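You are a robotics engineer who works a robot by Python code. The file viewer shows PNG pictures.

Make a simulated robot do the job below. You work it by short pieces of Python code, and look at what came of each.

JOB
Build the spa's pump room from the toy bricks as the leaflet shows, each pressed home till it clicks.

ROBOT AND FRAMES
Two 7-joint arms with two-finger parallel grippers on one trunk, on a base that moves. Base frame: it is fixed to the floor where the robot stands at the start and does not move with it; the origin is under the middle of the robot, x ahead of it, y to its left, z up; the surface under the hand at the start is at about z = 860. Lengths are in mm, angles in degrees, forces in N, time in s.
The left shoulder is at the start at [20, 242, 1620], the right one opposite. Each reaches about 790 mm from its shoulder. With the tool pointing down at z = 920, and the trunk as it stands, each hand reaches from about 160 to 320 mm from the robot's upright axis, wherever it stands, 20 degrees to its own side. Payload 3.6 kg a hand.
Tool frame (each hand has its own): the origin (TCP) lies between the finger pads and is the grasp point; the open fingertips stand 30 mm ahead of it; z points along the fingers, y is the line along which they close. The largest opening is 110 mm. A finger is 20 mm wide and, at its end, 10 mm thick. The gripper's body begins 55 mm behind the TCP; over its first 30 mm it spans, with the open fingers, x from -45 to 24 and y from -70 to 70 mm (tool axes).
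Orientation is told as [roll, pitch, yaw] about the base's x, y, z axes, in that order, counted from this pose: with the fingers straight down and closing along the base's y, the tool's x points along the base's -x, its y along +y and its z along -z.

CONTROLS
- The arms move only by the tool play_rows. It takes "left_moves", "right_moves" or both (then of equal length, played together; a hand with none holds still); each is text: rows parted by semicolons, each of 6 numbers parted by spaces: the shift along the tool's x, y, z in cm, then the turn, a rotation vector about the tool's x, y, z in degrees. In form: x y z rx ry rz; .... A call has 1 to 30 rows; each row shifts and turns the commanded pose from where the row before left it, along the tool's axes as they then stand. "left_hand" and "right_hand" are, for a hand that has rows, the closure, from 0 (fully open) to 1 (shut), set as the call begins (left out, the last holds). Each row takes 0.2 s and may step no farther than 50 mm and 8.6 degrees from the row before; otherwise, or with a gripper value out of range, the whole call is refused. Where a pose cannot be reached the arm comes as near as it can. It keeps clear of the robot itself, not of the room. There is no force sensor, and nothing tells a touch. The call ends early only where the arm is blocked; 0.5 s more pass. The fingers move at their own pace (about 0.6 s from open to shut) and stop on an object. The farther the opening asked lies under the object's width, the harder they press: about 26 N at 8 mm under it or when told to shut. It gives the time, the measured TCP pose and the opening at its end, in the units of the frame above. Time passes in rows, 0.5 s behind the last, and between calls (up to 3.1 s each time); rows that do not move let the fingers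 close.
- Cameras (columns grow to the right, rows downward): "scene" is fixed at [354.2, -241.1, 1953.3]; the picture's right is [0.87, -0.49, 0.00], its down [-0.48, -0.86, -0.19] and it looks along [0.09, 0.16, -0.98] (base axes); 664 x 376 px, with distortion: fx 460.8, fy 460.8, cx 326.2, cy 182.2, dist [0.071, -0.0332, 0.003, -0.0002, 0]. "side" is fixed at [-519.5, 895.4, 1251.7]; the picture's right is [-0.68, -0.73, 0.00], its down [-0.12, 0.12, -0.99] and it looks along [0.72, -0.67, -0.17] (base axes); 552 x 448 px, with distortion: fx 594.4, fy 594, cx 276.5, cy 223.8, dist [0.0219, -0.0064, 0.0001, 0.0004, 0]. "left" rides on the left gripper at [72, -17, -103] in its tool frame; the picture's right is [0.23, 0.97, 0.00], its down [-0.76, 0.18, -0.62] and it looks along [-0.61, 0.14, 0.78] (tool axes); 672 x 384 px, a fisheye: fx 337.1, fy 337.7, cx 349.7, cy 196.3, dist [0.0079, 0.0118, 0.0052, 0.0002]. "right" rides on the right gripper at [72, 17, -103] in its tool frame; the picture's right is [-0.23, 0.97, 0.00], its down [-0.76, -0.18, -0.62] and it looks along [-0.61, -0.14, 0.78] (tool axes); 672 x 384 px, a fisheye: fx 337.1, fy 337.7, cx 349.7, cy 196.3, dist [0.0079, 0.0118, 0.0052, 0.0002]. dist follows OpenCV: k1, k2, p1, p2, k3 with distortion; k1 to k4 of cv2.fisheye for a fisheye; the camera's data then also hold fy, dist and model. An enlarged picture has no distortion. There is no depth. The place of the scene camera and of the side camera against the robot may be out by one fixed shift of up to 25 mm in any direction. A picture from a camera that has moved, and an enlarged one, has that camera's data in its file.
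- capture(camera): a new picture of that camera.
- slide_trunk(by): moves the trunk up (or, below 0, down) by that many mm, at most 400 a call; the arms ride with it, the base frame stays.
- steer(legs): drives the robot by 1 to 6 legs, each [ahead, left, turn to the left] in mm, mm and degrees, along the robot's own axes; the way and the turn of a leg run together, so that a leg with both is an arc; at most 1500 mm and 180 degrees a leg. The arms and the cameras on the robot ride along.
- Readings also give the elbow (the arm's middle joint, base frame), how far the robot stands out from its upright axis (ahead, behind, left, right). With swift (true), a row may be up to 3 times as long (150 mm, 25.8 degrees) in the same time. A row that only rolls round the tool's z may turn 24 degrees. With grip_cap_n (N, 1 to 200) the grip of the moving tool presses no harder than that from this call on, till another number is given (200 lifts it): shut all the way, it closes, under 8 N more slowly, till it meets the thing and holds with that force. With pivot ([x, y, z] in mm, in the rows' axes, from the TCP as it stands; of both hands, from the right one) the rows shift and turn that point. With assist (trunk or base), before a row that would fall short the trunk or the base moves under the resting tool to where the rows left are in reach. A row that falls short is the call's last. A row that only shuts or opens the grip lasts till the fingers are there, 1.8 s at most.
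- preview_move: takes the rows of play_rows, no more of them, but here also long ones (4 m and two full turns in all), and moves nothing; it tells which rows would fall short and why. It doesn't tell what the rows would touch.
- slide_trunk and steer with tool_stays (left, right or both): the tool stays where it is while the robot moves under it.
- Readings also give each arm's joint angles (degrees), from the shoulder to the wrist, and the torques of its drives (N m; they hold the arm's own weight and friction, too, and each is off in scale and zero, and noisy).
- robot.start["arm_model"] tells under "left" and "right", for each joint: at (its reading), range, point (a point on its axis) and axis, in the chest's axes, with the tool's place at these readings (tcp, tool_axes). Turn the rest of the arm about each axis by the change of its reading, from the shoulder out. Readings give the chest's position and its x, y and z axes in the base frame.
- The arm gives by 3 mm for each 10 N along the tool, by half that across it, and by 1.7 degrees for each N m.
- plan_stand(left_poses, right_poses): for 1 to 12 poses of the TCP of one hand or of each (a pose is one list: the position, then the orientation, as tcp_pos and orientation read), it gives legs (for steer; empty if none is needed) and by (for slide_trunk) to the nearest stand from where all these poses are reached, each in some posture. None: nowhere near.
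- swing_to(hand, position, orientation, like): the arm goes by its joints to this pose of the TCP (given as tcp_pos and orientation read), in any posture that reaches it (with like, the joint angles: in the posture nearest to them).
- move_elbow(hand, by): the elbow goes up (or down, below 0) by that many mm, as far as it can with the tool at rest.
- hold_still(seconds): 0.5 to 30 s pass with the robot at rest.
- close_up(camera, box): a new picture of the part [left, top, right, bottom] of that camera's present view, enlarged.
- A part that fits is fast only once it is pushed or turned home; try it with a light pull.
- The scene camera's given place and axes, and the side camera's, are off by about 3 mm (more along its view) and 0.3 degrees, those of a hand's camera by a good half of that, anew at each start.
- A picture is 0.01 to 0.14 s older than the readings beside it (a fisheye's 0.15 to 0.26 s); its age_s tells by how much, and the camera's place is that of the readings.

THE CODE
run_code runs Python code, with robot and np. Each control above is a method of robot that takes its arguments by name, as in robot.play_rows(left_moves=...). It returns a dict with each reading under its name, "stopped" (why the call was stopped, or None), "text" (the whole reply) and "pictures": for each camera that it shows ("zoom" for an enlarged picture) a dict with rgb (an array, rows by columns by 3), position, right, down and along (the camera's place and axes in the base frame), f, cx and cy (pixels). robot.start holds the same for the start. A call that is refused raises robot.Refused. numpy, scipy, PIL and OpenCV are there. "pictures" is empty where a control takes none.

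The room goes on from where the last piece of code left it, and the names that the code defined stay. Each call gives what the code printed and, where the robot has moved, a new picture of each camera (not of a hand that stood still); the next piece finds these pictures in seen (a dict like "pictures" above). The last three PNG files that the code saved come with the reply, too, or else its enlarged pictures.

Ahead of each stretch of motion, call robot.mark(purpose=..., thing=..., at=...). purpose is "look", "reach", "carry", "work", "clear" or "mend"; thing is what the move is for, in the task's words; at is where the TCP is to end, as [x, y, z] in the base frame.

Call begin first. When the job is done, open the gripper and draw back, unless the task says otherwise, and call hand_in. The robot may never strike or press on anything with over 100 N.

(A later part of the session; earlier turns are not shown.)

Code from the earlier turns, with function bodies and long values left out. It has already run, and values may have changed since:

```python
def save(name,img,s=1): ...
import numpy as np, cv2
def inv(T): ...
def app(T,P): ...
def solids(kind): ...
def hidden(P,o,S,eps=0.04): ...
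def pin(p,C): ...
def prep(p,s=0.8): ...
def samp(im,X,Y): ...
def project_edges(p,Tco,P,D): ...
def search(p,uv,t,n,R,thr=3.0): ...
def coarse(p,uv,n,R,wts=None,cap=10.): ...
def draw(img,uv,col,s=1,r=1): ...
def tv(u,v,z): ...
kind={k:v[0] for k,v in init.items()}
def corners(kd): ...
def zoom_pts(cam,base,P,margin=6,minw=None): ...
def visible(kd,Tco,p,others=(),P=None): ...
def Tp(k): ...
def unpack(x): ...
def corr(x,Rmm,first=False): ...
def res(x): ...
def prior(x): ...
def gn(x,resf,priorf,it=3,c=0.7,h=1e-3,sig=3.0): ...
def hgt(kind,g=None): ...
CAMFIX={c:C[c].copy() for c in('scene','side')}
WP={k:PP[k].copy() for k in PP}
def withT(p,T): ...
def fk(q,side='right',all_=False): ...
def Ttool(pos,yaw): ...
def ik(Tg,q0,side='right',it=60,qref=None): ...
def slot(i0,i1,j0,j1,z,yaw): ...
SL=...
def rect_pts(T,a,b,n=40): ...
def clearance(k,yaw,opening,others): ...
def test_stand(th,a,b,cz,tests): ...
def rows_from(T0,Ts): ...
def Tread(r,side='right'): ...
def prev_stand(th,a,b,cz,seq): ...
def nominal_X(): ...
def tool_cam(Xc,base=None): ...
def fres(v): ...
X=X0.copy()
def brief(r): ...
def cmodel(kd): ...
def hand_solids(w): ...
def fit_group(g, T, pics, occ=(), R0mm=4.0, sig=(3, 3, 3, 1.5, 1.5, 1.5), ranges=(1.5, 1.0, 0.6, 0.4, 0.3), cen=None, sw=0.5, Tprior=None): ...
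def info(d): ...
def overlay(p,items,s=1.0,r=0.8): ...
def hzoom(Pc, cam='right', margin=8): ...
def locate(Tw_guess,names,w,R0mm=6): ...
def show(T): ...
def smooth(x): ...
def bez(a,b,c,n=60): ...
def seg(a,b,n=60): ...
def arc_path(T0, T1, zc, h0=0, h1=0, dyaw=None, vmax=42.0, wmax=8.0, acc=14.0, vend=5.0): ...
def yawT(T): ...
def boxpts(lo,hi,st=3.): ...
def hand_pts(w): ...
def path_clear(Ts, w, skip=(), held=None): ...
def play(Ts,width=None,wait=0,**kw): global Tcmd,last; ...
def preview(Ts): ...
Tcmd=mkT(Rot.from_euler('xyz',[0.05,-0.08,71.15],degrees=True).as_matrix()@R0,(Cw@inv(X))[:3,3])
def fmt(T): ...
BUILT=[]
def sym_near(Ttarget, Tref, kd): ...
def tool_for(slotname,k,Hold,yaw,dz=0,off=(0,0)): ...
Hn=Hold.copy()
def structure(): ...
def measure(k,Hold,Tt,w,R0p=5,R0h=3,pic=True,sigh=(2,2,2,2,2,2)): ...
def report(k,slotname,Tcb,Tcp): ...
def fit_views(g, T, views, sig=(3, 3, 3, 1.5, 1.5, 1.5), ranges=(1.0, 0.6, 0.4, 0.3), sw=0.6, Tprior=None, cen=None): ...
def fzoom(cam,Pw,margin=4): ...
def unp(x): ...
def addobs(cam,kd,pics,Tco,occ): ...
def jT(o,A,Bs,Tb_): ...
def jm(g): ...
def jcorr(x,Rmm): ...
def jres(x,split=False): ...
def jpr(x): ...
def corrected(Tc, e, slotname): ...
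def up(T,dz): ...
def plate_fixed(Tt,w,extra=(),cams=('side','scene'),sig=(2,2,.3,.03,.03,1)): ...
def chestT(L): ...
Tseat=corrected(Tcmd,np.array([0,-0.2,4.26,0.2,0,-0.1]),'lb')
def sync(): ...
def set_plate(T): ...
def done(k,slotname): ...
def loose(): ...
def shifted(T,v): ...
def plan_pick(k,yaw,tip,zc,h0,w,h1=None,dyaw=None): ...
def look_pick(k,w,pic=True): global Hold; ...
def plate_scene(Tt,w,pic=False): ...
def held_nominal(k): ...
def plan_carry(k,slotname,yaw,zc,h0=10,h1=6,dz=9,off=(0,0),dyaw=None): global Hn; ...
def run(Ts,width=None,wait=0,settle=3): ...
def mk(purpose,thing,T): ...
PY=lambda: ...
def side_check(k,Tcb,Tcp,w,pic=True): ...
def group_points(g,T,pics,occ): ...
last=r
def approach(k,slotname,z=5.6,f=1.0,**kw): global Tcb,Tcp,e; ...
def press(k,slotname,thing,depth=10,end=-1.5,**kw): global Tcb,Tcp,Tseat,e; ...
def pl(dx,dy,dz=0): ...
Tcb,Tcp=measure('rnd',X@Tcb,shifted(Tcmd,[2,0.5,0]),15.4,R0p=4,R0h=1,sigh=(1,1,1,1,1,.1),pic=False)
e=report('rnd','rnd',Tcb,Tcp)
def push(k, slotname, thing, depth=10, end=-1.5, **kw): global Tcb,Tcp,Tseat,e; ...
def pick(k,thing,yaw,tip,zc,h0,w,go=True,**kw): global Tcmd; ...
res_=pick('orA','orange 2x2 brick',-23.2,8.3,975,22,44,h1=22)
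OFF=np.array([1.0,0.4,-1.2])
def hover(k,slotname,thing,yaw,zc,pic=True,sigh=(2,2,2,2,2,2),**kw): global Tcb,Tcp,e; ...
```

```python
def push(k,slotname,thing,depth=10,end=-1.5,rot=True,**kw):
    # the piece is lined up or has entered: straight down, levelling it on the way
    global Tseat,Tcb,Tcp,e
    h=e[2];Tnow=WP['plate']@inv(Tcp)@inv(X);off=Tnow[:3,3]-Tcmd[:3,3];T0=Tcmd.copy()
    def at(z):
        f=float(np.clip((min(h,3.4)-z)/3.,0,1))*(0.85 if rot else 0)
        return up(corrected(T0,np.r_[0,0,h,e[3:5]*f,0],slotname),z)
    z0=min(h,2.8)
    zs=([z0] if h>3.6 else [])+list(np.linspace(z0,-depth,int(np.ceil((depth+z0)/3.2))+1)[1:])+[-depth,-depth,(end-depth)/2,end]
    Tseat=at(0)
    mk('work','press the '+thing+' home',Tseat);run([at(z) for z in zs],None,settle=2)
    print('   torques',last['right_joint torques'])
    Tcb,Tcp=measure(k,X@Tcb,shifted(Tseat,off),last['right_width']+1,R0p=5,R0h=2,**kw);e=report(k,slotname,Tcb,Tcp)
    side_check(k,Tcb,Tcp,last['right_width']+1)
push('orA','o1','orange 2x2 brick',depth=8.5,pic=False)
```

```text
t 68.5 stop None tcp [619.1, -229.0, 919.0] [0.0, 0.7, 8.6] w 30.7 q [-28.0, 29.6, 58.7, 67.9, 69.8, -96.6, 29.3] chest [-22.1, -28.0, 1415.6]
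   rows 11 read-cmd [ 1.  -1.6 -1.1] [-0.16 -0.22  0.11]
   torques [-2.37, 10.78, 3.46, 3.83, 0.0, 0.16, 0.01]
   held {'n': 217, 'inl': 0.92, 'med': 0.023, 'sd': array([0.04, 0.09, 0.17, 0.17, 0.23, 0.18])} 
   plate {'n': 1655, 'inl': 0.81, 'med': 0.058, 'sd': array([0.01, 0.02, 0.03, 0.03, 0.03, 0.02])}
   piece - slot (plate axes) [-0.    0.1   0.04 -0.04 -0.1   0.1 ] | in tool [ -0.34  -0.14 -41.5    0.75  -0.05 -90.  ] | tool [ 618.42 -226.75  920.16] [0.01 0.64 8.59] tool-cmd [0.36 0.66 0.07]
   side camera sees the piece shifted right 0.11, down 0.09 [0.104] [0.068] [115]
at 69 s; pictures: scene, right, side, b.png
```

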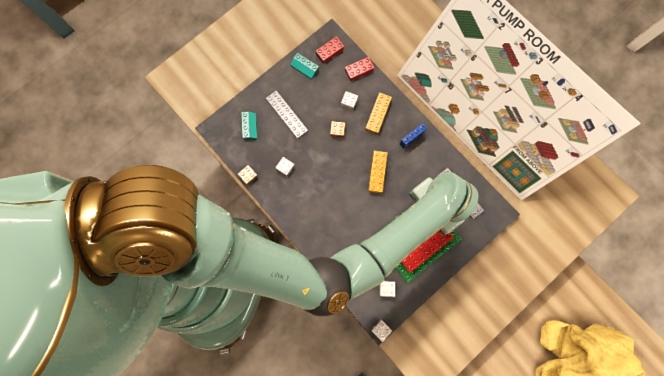

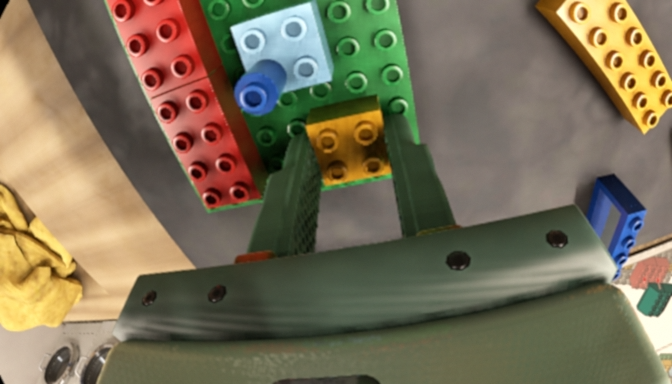

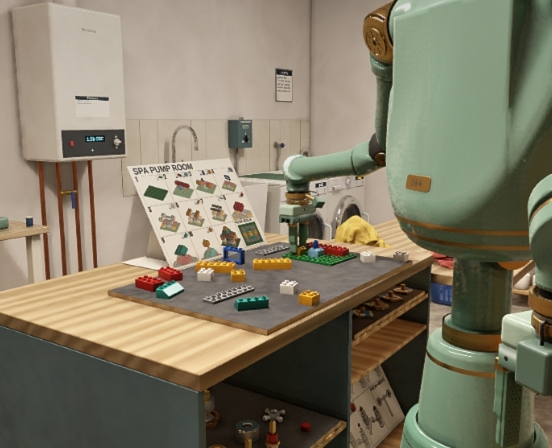

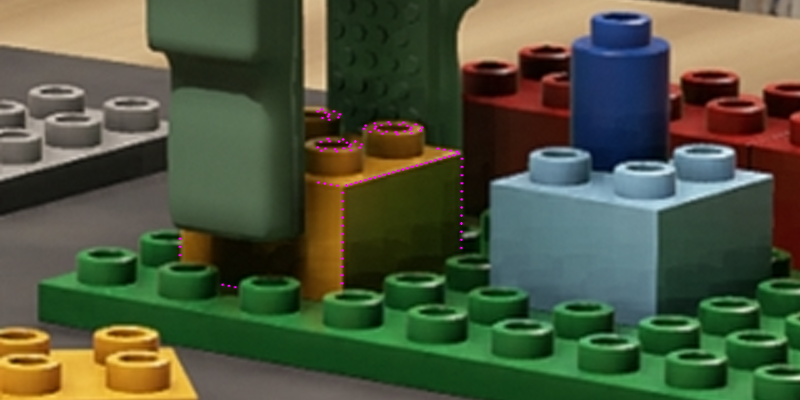

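```python
done('orA','o1');OFF=np.array([0.5,0.5,-1.3])
def hover(k,slotname,thing,yaw,zc,pic=True,sigh=(2,2,2,2,2,2),wait=3,**kw):
    global Tcb,Tcp,e
    Ts=plan_carry(k,slotname,yaw,zc,**kw)
    mk('carry',thing,up(Ts[-1],-kw.get('dz',9)));run(Ts,0,wait=wait,settle=3)
    Tcb,Tcp=measure(k,Hn,shifted(Tcmd,OFF),last['right_width']+1,R0p=5,R0h=3,pic=pic,sigh=sigh);e=report(k,slotname,Tcb,Tcp)
    side_check(k,Tcb,Tcp,last['right_width']+1,pic=False)
pick('orC','',12.1,8.0,968,22,44,go=False,h1=20)
```

```text
plan 15 rows [304.96  52.11 911.52] [ 0.   0.  12.1] {'orA': (6.1, 0.5), 'plate': (6.9, 0.0), 'orC': (6.2, 15.0)}
at 69 s; pictures: none, as the robot has not moved
```

```python
res_=pick('orC','orange 2x2 brick',12.1,8.0,968,22,44,h1=20)
```

```text
plan 15 rows [304.96  52.11 911.52] [ 0.   0.  12.1] {'orA': (6.1, 0.5), 'plate': (6.9, 0.0), 'orC': (6.2, 15.0)}
t 72.9 stop None tcp [307.1, 50.0, 906.7] [-0.1, 0.3, 12.2] w 44.4 q [-27.0, -3.4, 11.1, 118.3, 37.8, -109.8, 83.1] chest [-22.0, -27.7, 1414.7]
   rows 20 read-cmd [ 2.1 -2.1 -4.8] [-0.1  0.3  0.1]
   pick {'n': 255, 'inl': 0.9, 'med': 0.03, 'sd': array([0.03, 0.08, 0.15, 0.15, 0.22, 0.14])} in tool [ -0.2    1.2  -36.15   0.14   0.05 -90.  ] tool-cmd [ 1.03 -0.58 -3.15]
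   plate by scene {'n': 3012, 'inl': 0.9, 'med': 0.144, 'sd': array([0.04, 0.03, 0.05, 0.02, 0.02, 0.04])} moved [-0.04  0.03  0.01  0.   -0.    0.02]
at 73 s; pictures: scene, right, side, a.png
```

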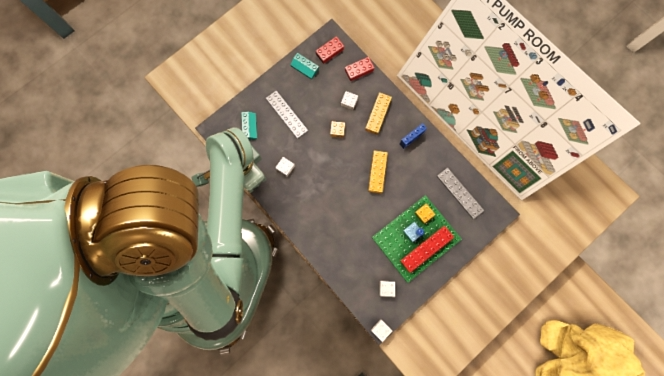

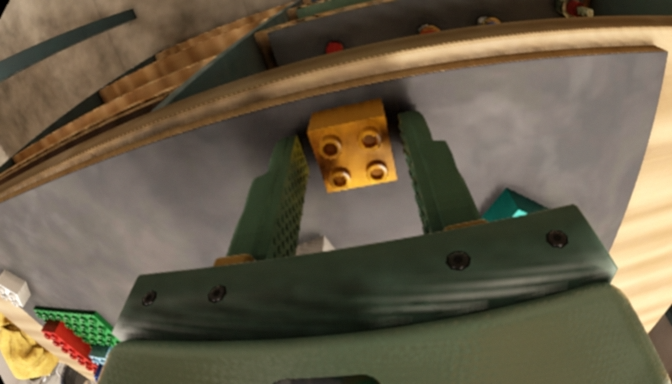

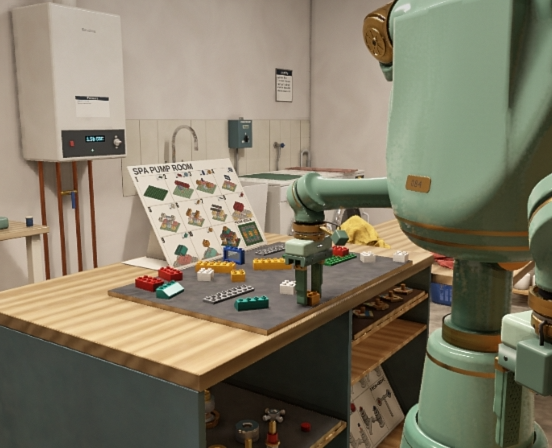

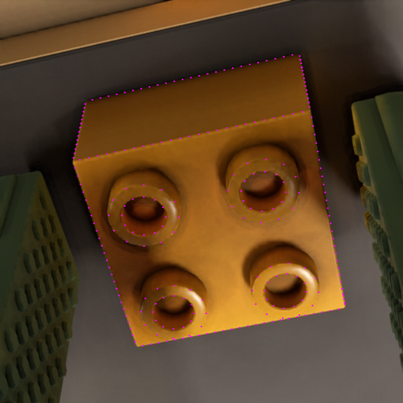

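```python
set_plate(res_[0])
hover('orC','o2','orange 2x2 brick',PY(),960,h0=12,h1=18,dz=7.5)
```

```text
plan 13 rows [ 522.35 -241.72  923.57] [0.  0.  8.5] w 32 {'plate': (3.4, 13.0)}
t 77.3 stop None tcp [523.9, -242.2, 919.5] [0.0, -0.1, 8.6] w 30.8 q [-43.3, 15.9, 55.8, 91.1, 72.3, -92.3, 36.3] chest [-21.6, -29.8, 1415.1]
   rows 19 read-cmd [ 1.5 -0.5 -4.1] [ 0.  -0.1  0.1]
   held {'n': 214, 'inl': 0.94, 'med': 0.016, 'sd': array([0.04, 0.08, 0.16, 0.15, 0.25, 0.19])} 
   plate {'n': 878, 'inl': 0.84, 'med': 0.043, 'sd': array([0.02, 0.02, 0.04, 0.04, 0.06, 0.02])}
   piece - slot (plate axes) [ 0.32 -0.86  7.44 -0.04 -0.37 -0.05] | in tool [ -0.27  -0.12 -35.45   0.11  -0.07 -90.03] | tool [ 523.19 -241.94  921.52] [ 0.03 -0.26  8.49] tool-cmd [ 0.84 -0.22 -2.05]
   side camera sees the piece shifted right -0.04, down 0.03 [0.095] [0.084] [154]
at 77 s; pictures: scene, right, side, a.png
```

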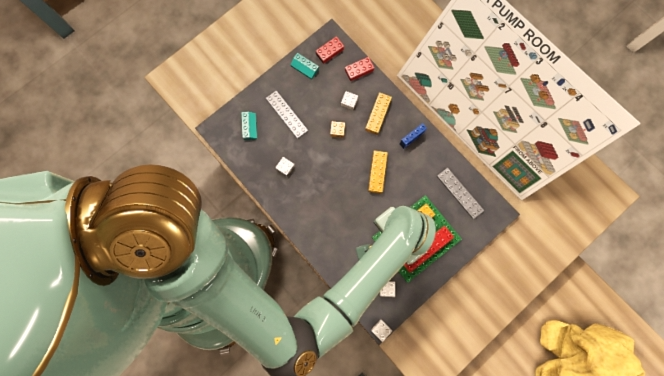

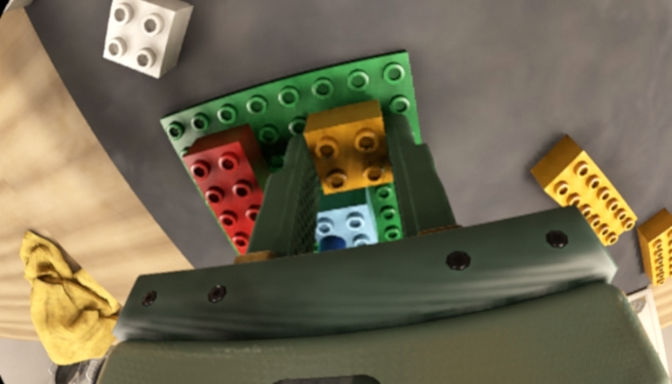

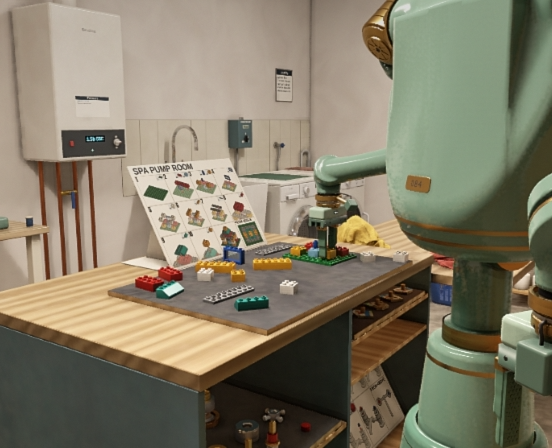

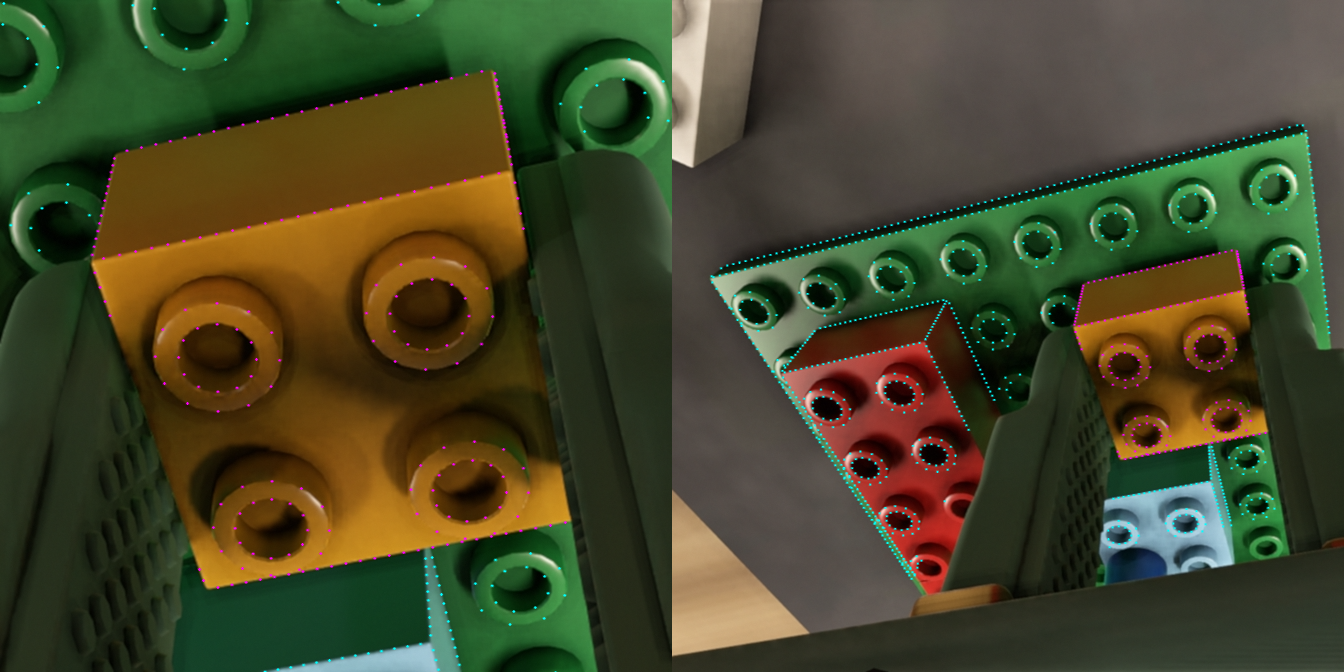

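```python
STEADY=np.array([0.6,0.55,0.])
def cur_off(): return (WP['plate']@inv(Tcp)@inv(X))[:3,3]-Tcmd[:3,3]
def touch(k,slotname,z=3.0,relax=0.3,rotf=0.8,bias=(0,0),**kw):
    global Tcb,Tcp,e
    off=cur_off();e2=e.copy();e2[:2]+=relax*(WP['plate'][:3,:3].T@(STEADY-off))[:2]-np.array(bias);e2[3:5]*=rotf
    if kind[k]=='round': e2[3:]=0
    Ts0=corrected(Tcmd,e2,slotname);h=e[2]
    zs=([h-0.6] if np.hypot(e[0],e[1])>1.2 and h>6.5 else [])+([min(6.,h-0.5)] if h>5.8 else [])+[min(h,4.9),z+0.7,z]
    run([up(Ts0,q) for q in zs],None,settle=2)
    Tcb,Tcp=measure(k,X@Tcb,shifted(Tcmd,off),last['right_width']+1,R0p=4,R0h=1,pic=False,**kw);e=report(k,slotname,Tcb,Tcp)
    return e[2]<3.75 and np.hypot(e[0],e[1])<0.45
ok=touch('orC','o2');print(ok)
if ok: push('orC','o2','orange 2x2 brick',depth=8.5,pic=False)
else: save('a.png',np.zeros((8,8,3)))
```

```text
t 78.6 stop None tcp [524.7, -242.9, 915.5] [0.0, -0.1, 8.6] w 30.8 q [-42.9, 15.8, 55.4, 90.6, 71.7, -91.7, 35.9] chest [-21.6, -29.8, 1415.1]
   rows 6 read-cmd [ 2.5 -1.8 -3.6] [-0.03 -0.4   0.05]
   held {'n': 214, 'inl': 0.93, 'med': 0.019, 'sd': array([0.04, 0.09, 0.16, 0.15, 0.25, 0.18])} 
   plate {'n': 827, 'inl': 0.83, 'med': 0.044, 'sd': array([0.02, 0.02, 0.04, 0.04, 0.06, 0.02])}
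   piece - slot (plate axes) [-0.02  0.1   3.76  0.02 -0.42  0.01] | in tool [ -0.25  -0.14 -35.51   0.11  -0.08 -90.03] | tool [ 522.67 -241.07  917.9 ] [ 0.1  -0.31  8.54] tool-cmd [ 0.49  0.07 -1.23]
False
at 79 s; pictures: scene, right, side, a.png
```

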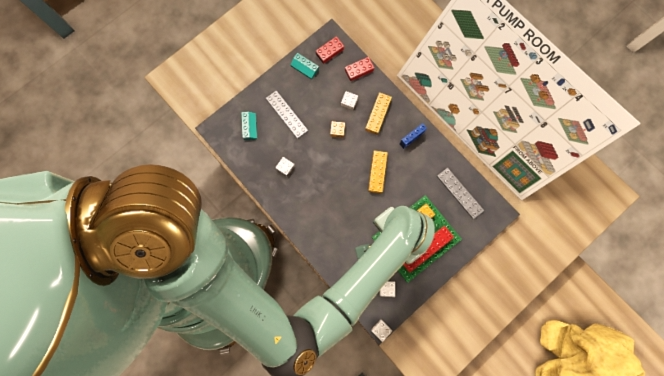

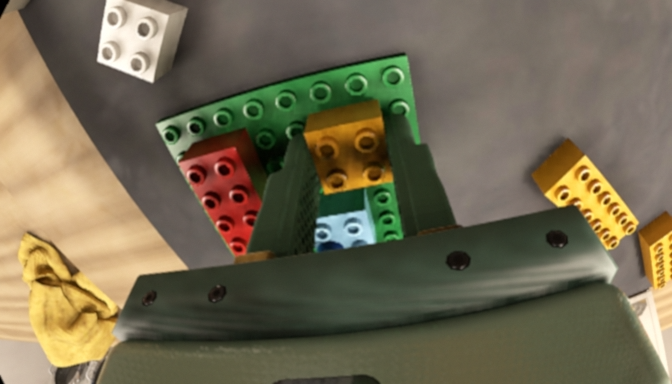

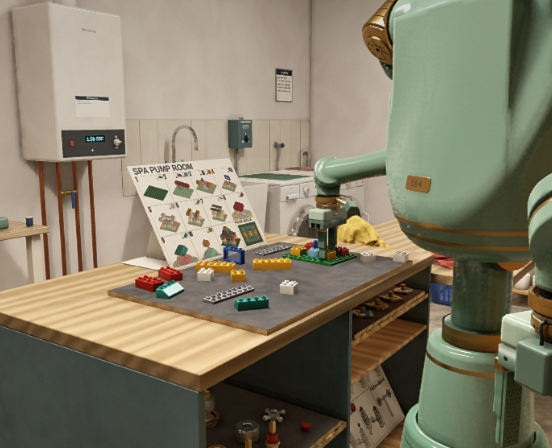

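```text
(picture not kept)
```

```python
push('orC','o2','orange 2x2 brick',depth=9,pic=False)
```

```text
t 80.9 stop None tcp [524.3, -241.1, 912.3] [0.0, 0.4, 8.7] w 30.8 q [-42.5, 16.3, 55.0, 89.4, 71.8, -91.5, 35.5] chest [-22.2, -27.3, 1414.4]
   rows 11 read-cmd [ 1.9 -0.  -1.6] [-0.02 -0.25  0.15]
   torques [-5.13, 6.22, 3.75, 3.27, -0.03, -0.01, 0.06]
   held {'n': 214, 'inl': 0.92, 'med': 0.027, 'sd': array([0.04, 0.09, 0.18, 0.17, 0.26, 0.19])} 
   plate {'n': 804, 'inl': 0.83, 'med': 0.045, 'sd': array([0.02, 0.02, 0.04, 0.04, 0.06, 0.02])}
   piece - slot (plate axes) [ 0.08  0.09  0.31  0.01 -0.07  0.07] | in tool [ -0.18  -0.16 -35.59   0.17  -0.1  -90.06] | tool [ 522.94 -241.02  914.52] [0.11 0.1  8.63] tool-cmd [0.54 0.08 0.65]
   side camera sees the piece shifted right 0.07, down 0.07 [0.088] [0.086] [110]
at 81 s; pictures: scene, right, side, b.png
```

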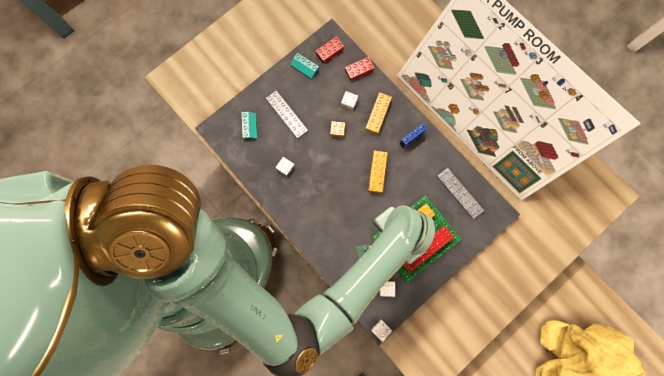

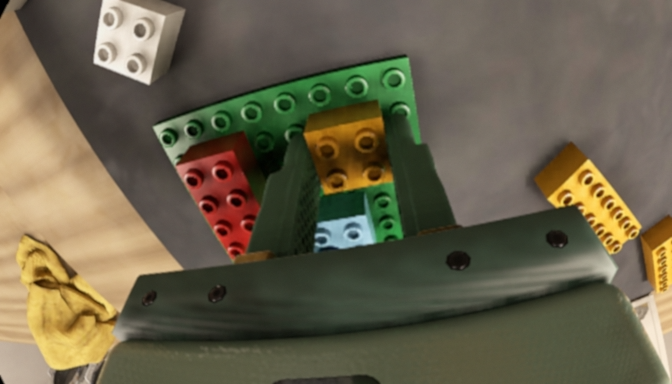

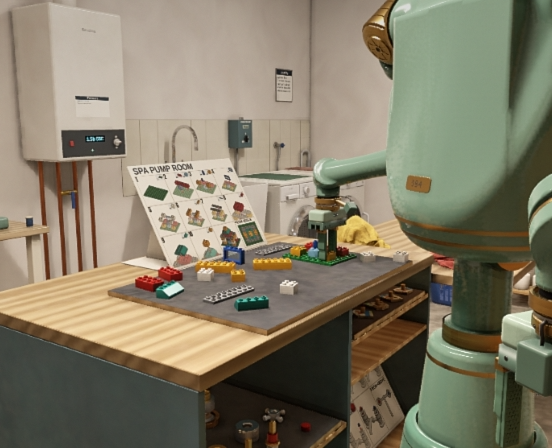

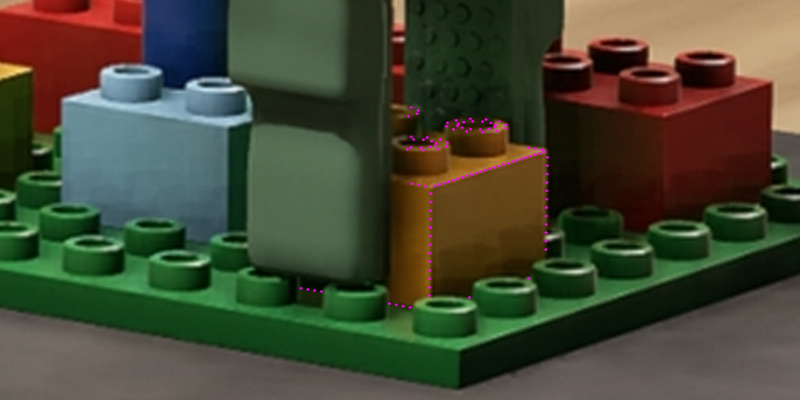

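```python
def heights(extra=(),Tt=None,w=32,only=None,cam='side'):
    Tc=inv(CAMFIX[cam]);items=list(BUILT)+[(k,SL[s]) for k,s in extra]
    g=[('base',np.eye(4))]+[(kind[k],T) for k,T in items]
    hs=[(Tc@Tt,hand_solids(w))] if Tt is not None else []
    lo=[(Tc@WP[q],cmodel(kind[q])[1]) for q in loose() if q not in dict(items) and WP[q][0,3]>350 and WP[q][1,3]<80 and WP[q][0,3]<640]
    Pw=np.concatenate([app(WP['plate']@T,corners(q)) for q,T in g]);p=[fzoom(cam,Pw,2) for i in range(2)]
    Tsp,d1,V1=fit_views(g,Tc@WP['plate'],[(np.eye(4),p,hs+lo,1)],sig=(1,1,.05,.02,.02,.3),ranges=(1.5,1,.7,.6),sw=0.3)
    out={}
    for i,(k,T) in enumerate([('plate',np.eye(4))]+items):
        if only and k not in only: continue
        occ=hs+lo+[(Tsp@T2,cmodel(q)[1]) for j,(q,T2) in enumerate(g) if j!=i]
        try:
            T2,d2,V2=fit_views([(kind[k],np.eye(4))],T,[(Tsp,p,occ,1)],sig=(.02,.02,1.5,.02,.02,.02),ranges=(1.0,.7,.6),sw=0.3)
            out[k]=(round(float(T2[2,3]-T[2,3]),2),d2['n'][0])
        except Exception as ex: out[k]=None
    print('   heights',out);return p[0],Tsp
Tt=WP['plate']@inv(Tcp)@inv(X)
p,Tsp=heights([('orC','o2')],Tt)
uv=pin(p,app(Tsp@SL['o2'],corners('b22'))).mean(0).astype(int)
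save('a.png',p['rgb'][uv[1]-50:uv[1]+70,uv[0]-110:uv[0]+130],5)
```

```text
heights {'plate': (-0.0, 756), 'lb': (0.03, 101), 'redD': (-0.06, 92), 'redC': (-0.02, 165), 'rnd': (-0.19, 72), 'orA': (-0.05, 206), 'orC': (0.2, 110)}
at 81 s; pictures: a.png
```

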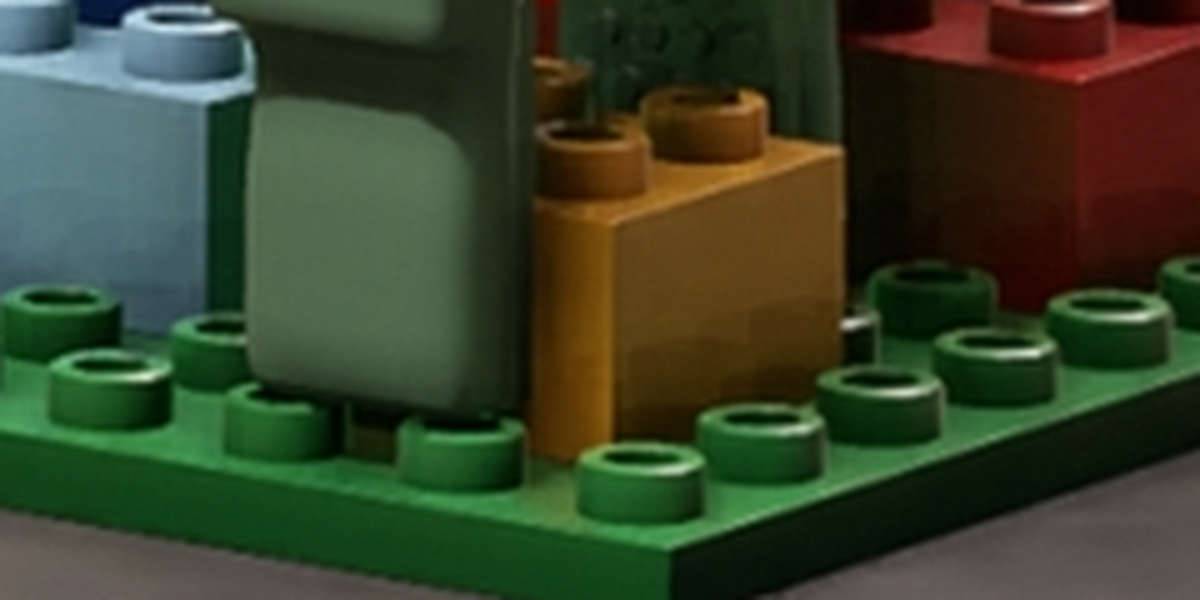

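```python
mk('mend','press the orange 2x2 brick fully home with a higher grip',Tseat)
T0_=Tcmd.copy()
run([up(T0_,2.2),up(T0_,2.2),up(T0_,2.2),up(T0_,6.5)],38,settle=1)
T1_=Tcmd.copy()
run([up(T1_,z) for z in(-3,-6.5,-10,-10,-10,-6,-2)],0,wait=3,settle=2)
print('   torques',last['right_joint torques'])
H_=shifted(X@Tcb,[0,0,3])
Tcb,Tcp=measure('orC',H_,shifted(Tcmd,[.5,0,0.5]),32,R0p=5,R0h=3,pic=False);e=report('orC','o2',Tcb,Tcp)
Tt=WP['plate']@inv(Tcp)@inv(X);p,Tsp=heights([('orC','o2')],Tt)
save('a.png',p['rgb'][uv[1]-50:uv[1]+70,uv[0]-110:uv[0]+130],5)
```

```text
t 82.0 stop None tcp [524.6, -242.4, 917.4] [0.0, 0.4, 8.6] w 38.0 q [-43.2, 16.3, 55.2, 90.6, 72.4, -92.2, 36.4] chest [-21.7, -27.4, 1414.4]
   rows 5 read-cmd [ 2.2 -1.3 -3. ] [-0.02 -0.25  0.05]
t 84.8 stop None tcp [524.6, -242.4, 916.9] [-0.1, 0.2, 8.6] w 30.8 q [-42.5, 15.8, 55.7, 90.5, 71.9, -92.6, 36.0] chest [-22.1, -27.5, 1415.3]
   rows 12 read-cmd [ 2.2 -1.3 -1.5] [-0.12 -0.45  0.05]
   torques [-5.85, 4.79, 3.77, 3.87, 0.24, -0.08, -0.02]
   held {'n': 216, 'inl': 0.88, 'med': 0.022, 'sd': array([0.04, 0.1 , 0.18, 0.18, 0.24, 0.19])} 
   plate {'n': 855, 'inl': 0.84, 'med': 0.042, 'sd': array([0.02, 0.02, 0.04, 0.04, 0.06, 0.02])}
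   piece - slot (plate axes) [-0.11  0.13  0.27 -0.    0.03  0.12] | in tool [ -0.26  -0.1  -39.93   0.02  -0.03 -89.99] | tool [ 522.81 -241.01  918.82] [0.02 0.05 8.61] tool-cmd [0.41 0.09 0.45]
   heights {'plate': (0.01, 769), 'lb': (0.05, 111), 'redD': (-0.04, 94), 'redC': (-0.01, 166), 'rnd': (-0.21, 73), 'orA': (-0.02, 206), 'orC': (-0.1, 100)}
at 85 s; pictures: scene, right, side, a.png
```

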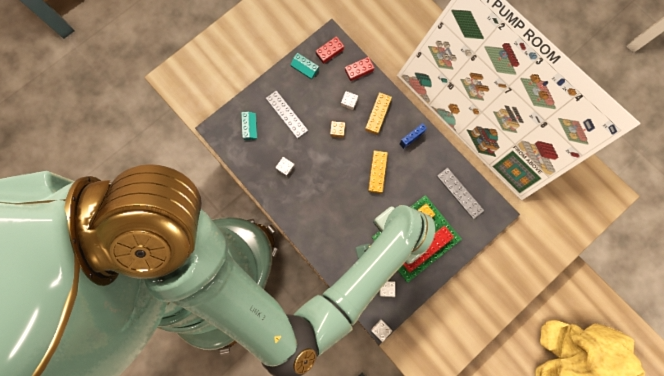

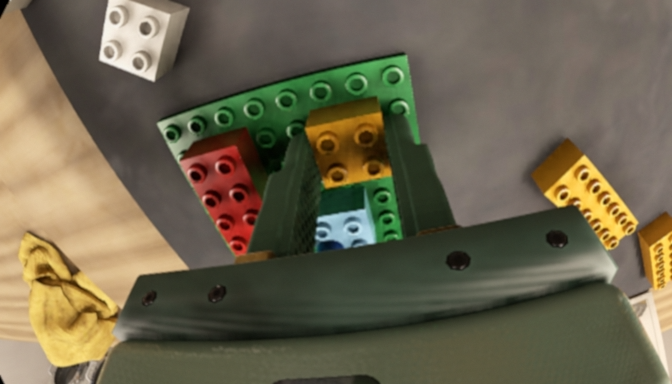

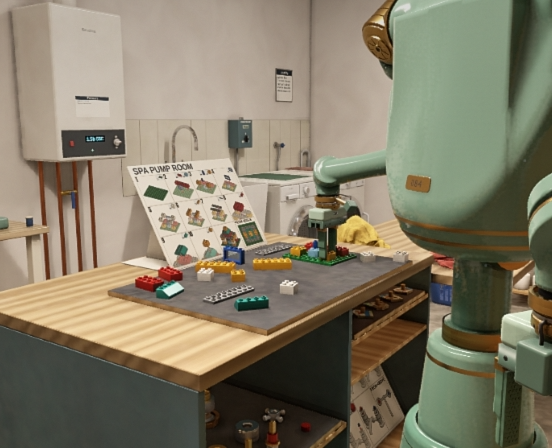

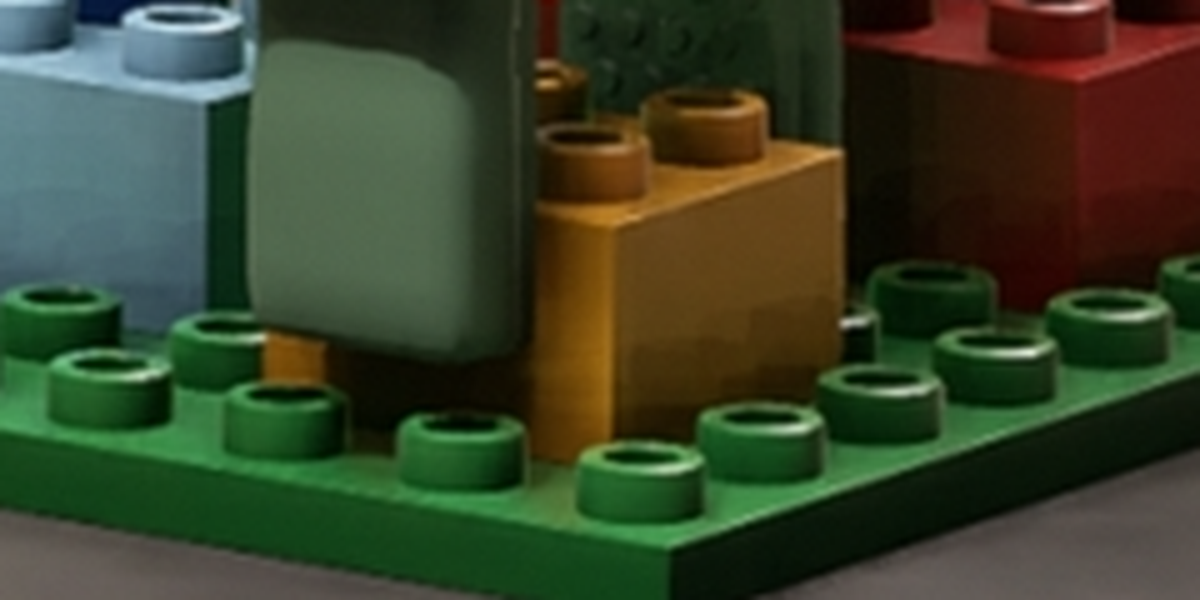

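```python
done('orC','o2')
def pick2(k,thing,yaw,tip,zc,h0,w0,w,go=True,**kw):
    # let go with a narrow opening and lift, then open wider on the way
    global Tcmd
    T0=Tcmd.copy();A=[up(T0,1.0)]*2+[up(T0,h0*0.3),up(T0,h0*0.7),up(T0,h0)]
    print('lift',path_clear([shifted(T,OFF) for T in [T0]+A],w0))
    Tcmd=A[-1];Ts=plan_pick(k,yaw,tip,zc,0,w,**kw);Tcmd=T0
    if not go: return
    mk('reach',thing,Ts[-1]);run(A,w0,wait=1,settle=0);run(Ts,w,settle=2)
    Tt=look_pick(k,w);return plate_scene(Tt,w)
pick2('win','',-81.1,9.5,965,24,44,76,go=False,h1=38)
```

```text
lift {'orC': (5.6, 3.25), 'plate': (4.3, 0.0)}
plan 15 rows [688.54 -57.25 913.02] [  0.    0.  -81.1] {'redC': (9.8, 0.0), 'win': (5.6, 12.75)}
at 85 s; pictures: none, as the robot has not moved
```

```python
res_=pick2('win','blue window',-81.1,9.5,965,26,44,76,h1=38)
```

```text
lift {'orC': (5.6, 3.25), 'plate': (4.3, 0.0)}
plan 15 rows [688.54 -57.25 913.02] [  0.    0.  -81.1] {'redC': (11.7, 0.0), 'win': (5.6, 12.75)}
t 86.7 stop None tcp [525.7, -243.1, 942.3] [0.2, 0.6, 8.5] w 43.2 q [-45.4, 16.5, 57.1, 94.6, 76.1, -96.4, 39.5] chest [-22.1, -27.5, 1415.3]
   rows 6 read-cmd [ 3.3 -2.  -2.1] [ 0.18 -0.05 -0.05]
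t 90.3 stop None tcp [690.1, -60.1, 911.1] [0.0, 0.0, -80.9] w 75.3 q [1.5, 39.9, 37.5, 48.2, 58.8, -92.5, 127.1] chest [-21.9, -27.5, 1415.6]
   rows 17 read-cmd [ 1.6 -2.9 -1.9] [0.  0.  0.2]
   pick {'n': 323, 'inl': 0.9, 'med': 0.017, 'sd': array([0.04, 0.06, 0.1 , 0.08, 0.12, 0.1 ])} in tool [  1.02  -0.19 -39.85  -0.19   0.06 -90.11] tool-cmd [ 0.55  1.67 -0.95]
   plate by scene {'n': 3238, 'inl': 0.89, 'med': 0.149, 'sd': array([0.04, 0.03, 0.05, 0.02, 0.02, 0.03])} moved [-0.02  0.27  0.01  0.   -0.   -0.08]
at 90 s; pictures: scene, right, side, a.png
```

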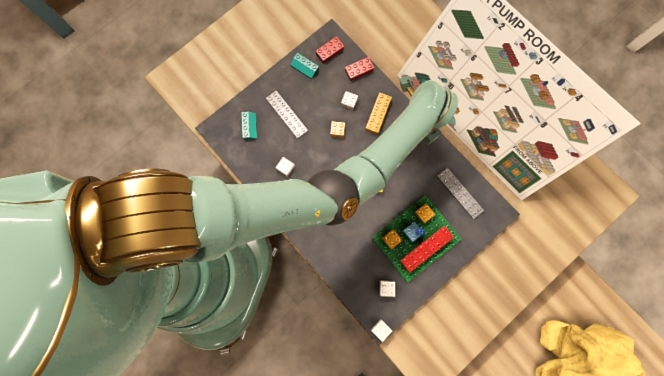

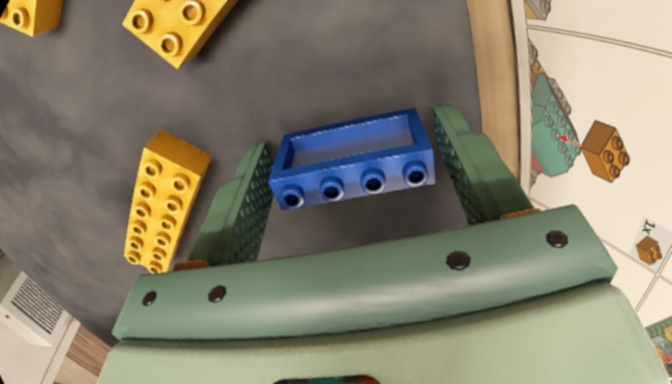

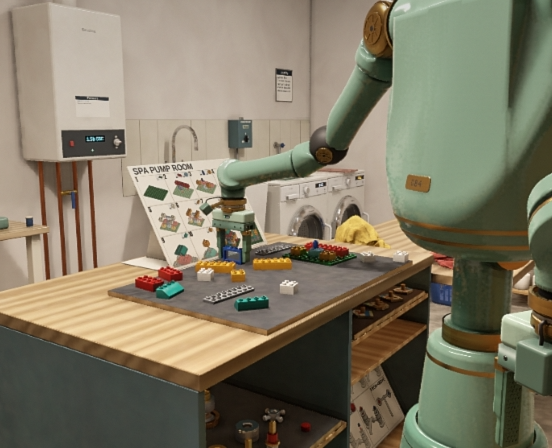

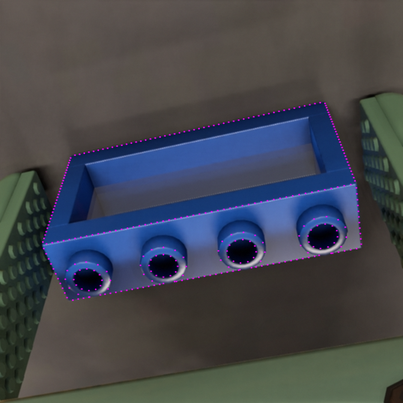

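```python
set_plate(res_[0])
hover('win','win','blue window',PY()-90,988,h0=10,h1=20,dz=7.5)
```

```text
plan 11 rows [ 580.01 -304.6   946.48] [  0.     0.   -81.58] w 64 {'redC': (3.4, 11.0), 'redD': (3.4, 11.0)}
t 94.0 stop None tcp [582.2, -307.1, 943.7] [0.0, -0.3, -81.3] w 62.8 q [-34.5, 21.9, 72.3, 74.6, 72.0, -102.1, 111.6] chest [-22.0, -27.6, 1415.6]
   rows 17 read-cmd [ 2.2 -2.5 -2.8] [ 0.   -0.3   0.28]
   held {'n': 252, 'inl': 0.91, 'med': 0.027, 'sd': array([0.05, 0.09, 0.13, 0.06, 0.12, 0.09])} 
   plate {'n': 2191, 'inl': 0.83, 'med': 0.066, 'sd': array([0.01, 0.01, 0.03, 0.03, 0.02, 0.01])}
   piece - slot (plate axes) [ 0.87 -0.94  8.8  -0.12 -0.04  0.09] | in tool [  0.33  -0.31 -39.07  -0.36  -0.12 -90.11] | tool [ 581.76 -305.23  945.69] [  0.15  -0.49 -81.38] tool-cmd [ 1.75 -0.63 -0.79]
   side camera sees the piece shifted right -0.42, down -0.47 [0.105] [0.078] [211]
at 94 s; pictures: scene, right, side, a.png
```

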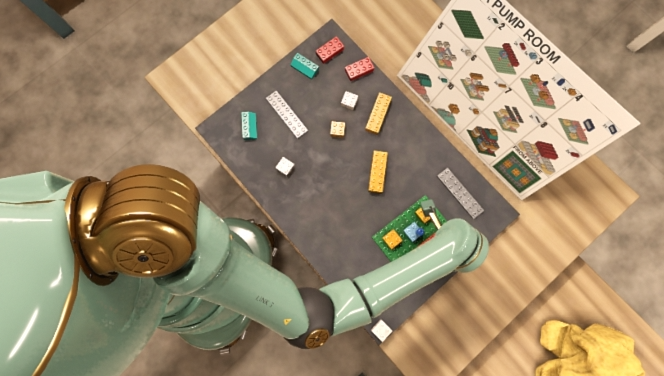

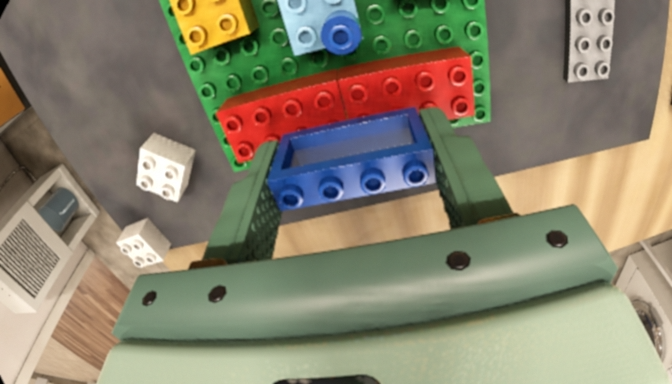

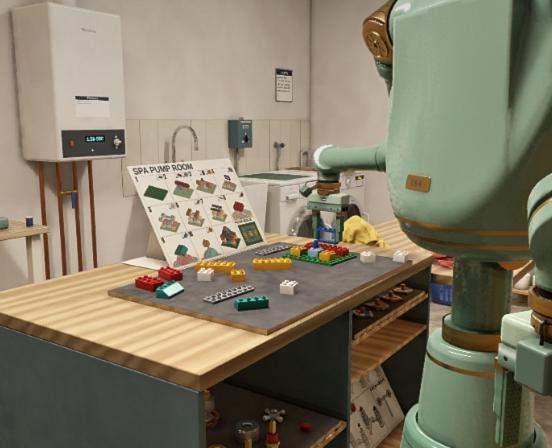

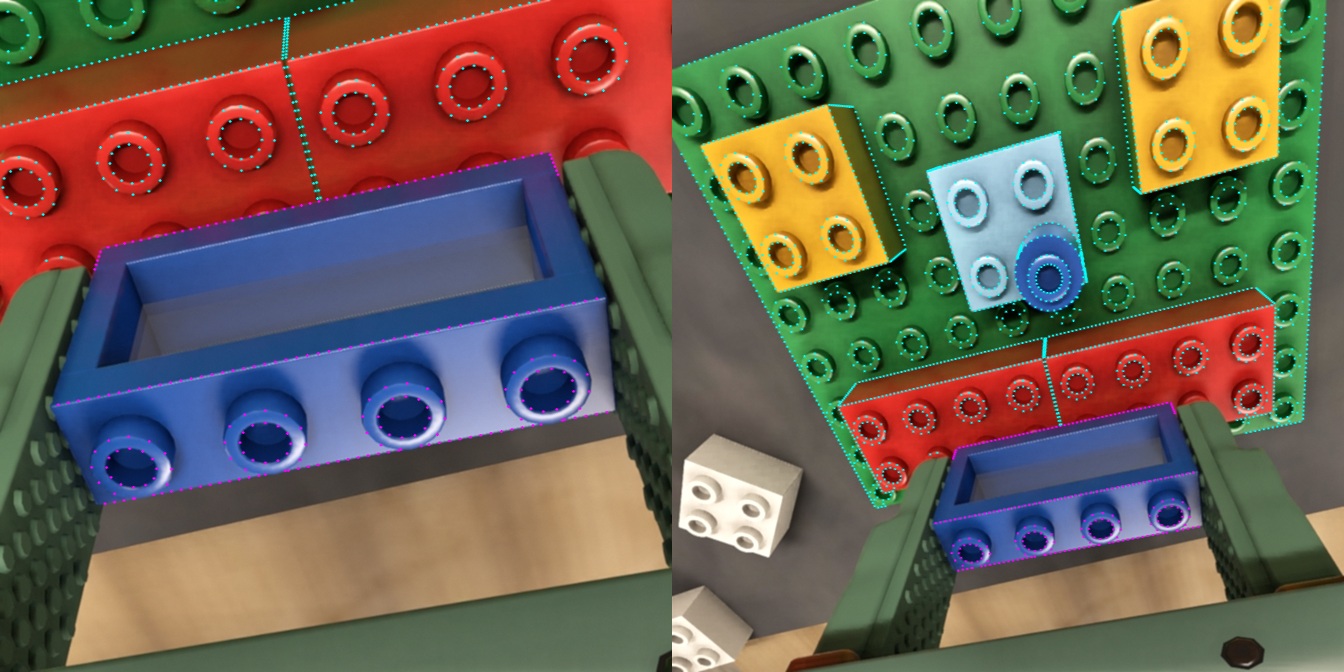

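```python
def fuse(k,s):
    # shift the hand camera's estimate along its line of sight to agree with the side camera
    Tb=inv(Tcp)@Tcb;o=inv(Tcp)[:3,3];d=app(Tb,np.array([0,0,hgt(kind[k])]))-o;d/=np.linalg.norm(d)
    a=((inv(CAMFIX['side'])@WP['plate'])[:3,:3]@d)[:2];s=np.array(s[:2])-[0.05,0.1]
    kk=(a@s/0.15**2)/(a@a/0.15**2+1/0.4**2);return d*kk
s=side_check('win',Tcb,Tcp,64);dk=fuse('win',s);print(dk);e[:3]+=dk;print(e)
ok=touch('win','win');side_check('win',Tcb,Tcp,64)
```

```text
side camera sees the piece shifted right -0.42, down -0.47 [0.103] [0.083] [211]
[0.088 0.414 0.578]
[ 0.956 -0.53   9.379 -0.124 -0.037  0.085]
t 95.3 stop None tcp [581.6, -305.3, 937.3] [-0.1, -0.3, -81.3] w 62.8 q [-34.0, 21.9, 71.8, 73.7, 71.1, -100.9, 111.0] chest [-22.1, -27.7, 1415.6]
   rows 6 read-cmd [ 2.2 -0.7 -2.8] [-0.07 -0.4   0.37]
   held {'n': 251, 'inl': 0.9, 'med': 0.027, 'sd': array([0.05, 0.09, 0.14, 0.07, 0.12, 0.09])} 
   plate {'n': 2199, 'inl': 0.82, 'med': 0.064, 'sd': array([0.01, 0.01, 0.03, 0.03, 0.02, 0.01])}
   piece - slot (plate axes) [-0.01 -0.16  3.1  -0.25 -0.02 -0.03] | in tool [  0.3   -0.24 -38.98  -0.31  -0.06 -90.12] | tool [ 580.76 -304.57  939.89] [  0.07  -0.56 -81.48] tool-cmd [ 1.4   0.07 -0.21]
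   side camera sees the piece shifted right -0.23, down -0.34 [0.089] [0.127] [211]
at 95 s; pictures: scene, right, side, b.png
```

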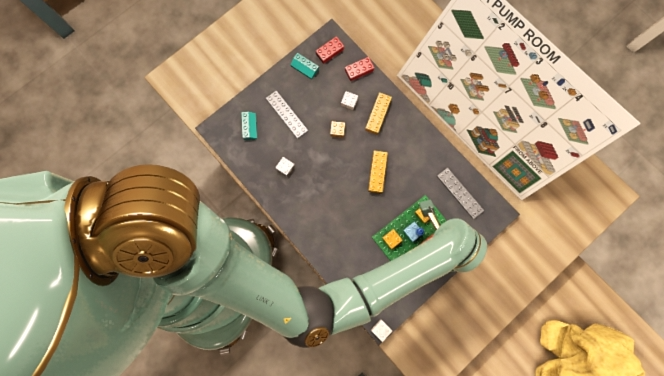

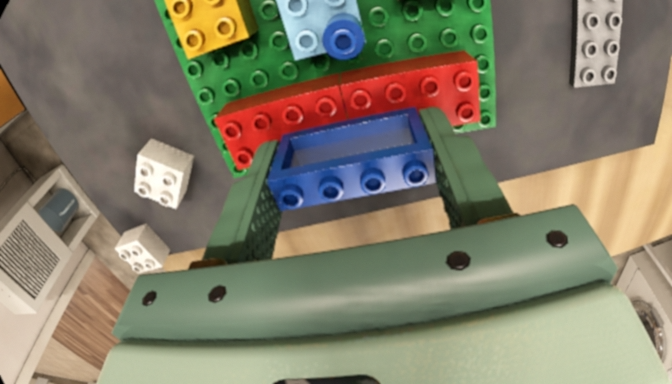

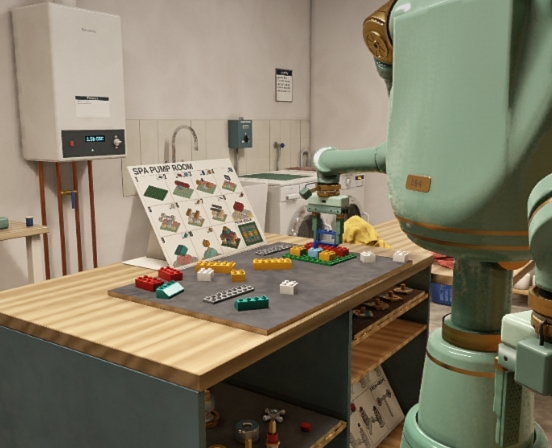

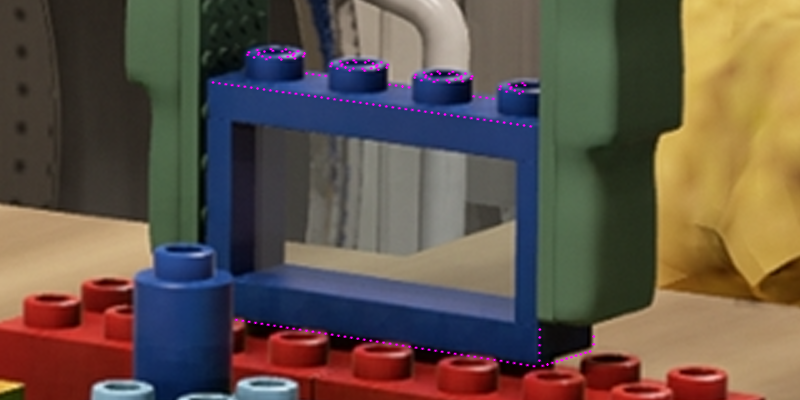

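```python
e[2]+=0.4
def check(k,slotname):
    Tt=WP['plate']@inv(Tcp)@inv(X);return heights([(k,slotname)],Tt,last['right_width']+1)
push('win','win','blue window',depth=9,pic=False);check('win','win')
```

```text
t 97.4 stop None tcp [582.3, -306.3, 935.4] [-0.1, 0.2, -81.5] w 62.8 q [-33.7, 22.2, 71.8, 72.2, 71.4, -100.2, 109.8] chest [-21.7, -28.2, 1415.2]
   rows 10 read-cmd [ 2.9 -1.5  0.3] [-0.06 -0.11  0.17]
   torques [-4.79, 8.12, 3.39, 3.69, 0.12, 0.1, 0.04]
   held {'n': 250, 'inl': 0.89, 'med': 0.021, 'sd': array([0.05, 0.09, 0.13, 0.06, 0.12, 0.09])} 
   plate {'n': 2198, 'inl': 0.85, 'med': 0.064, 'sd': array([0.01, 0.01, 0.03, 0.03, 0.02, 0.01])}
   piece - slot (plate axes) [ 0.04 -0.22 -0.39  0.49  0.   -0.05] | in tool [  0.3   -0.23 -39.    -0.35  -0.04 -90.1 ] | tool [ 580.9  -305.09  936.44] [  0.04   0.13 -81.53] tool-cmd [ 1.51 -0.32  1.33]
   side camera sees the piece shifted right -0.11, down -0.37 [0.088] [0.15] [163]
   heights {'plate': (-0.01, 772), 'lb': (0.02, 170), 'redD': (-0.03, 135), 'redC': (-0.01, 271), 'rnd': (-0.18, 100), 'orA': (-0.0, 206), 'orC': (0.0, 209), 'win': (0.1, 164)}
at 97 s; pictures: scene, right, side, b.png
```

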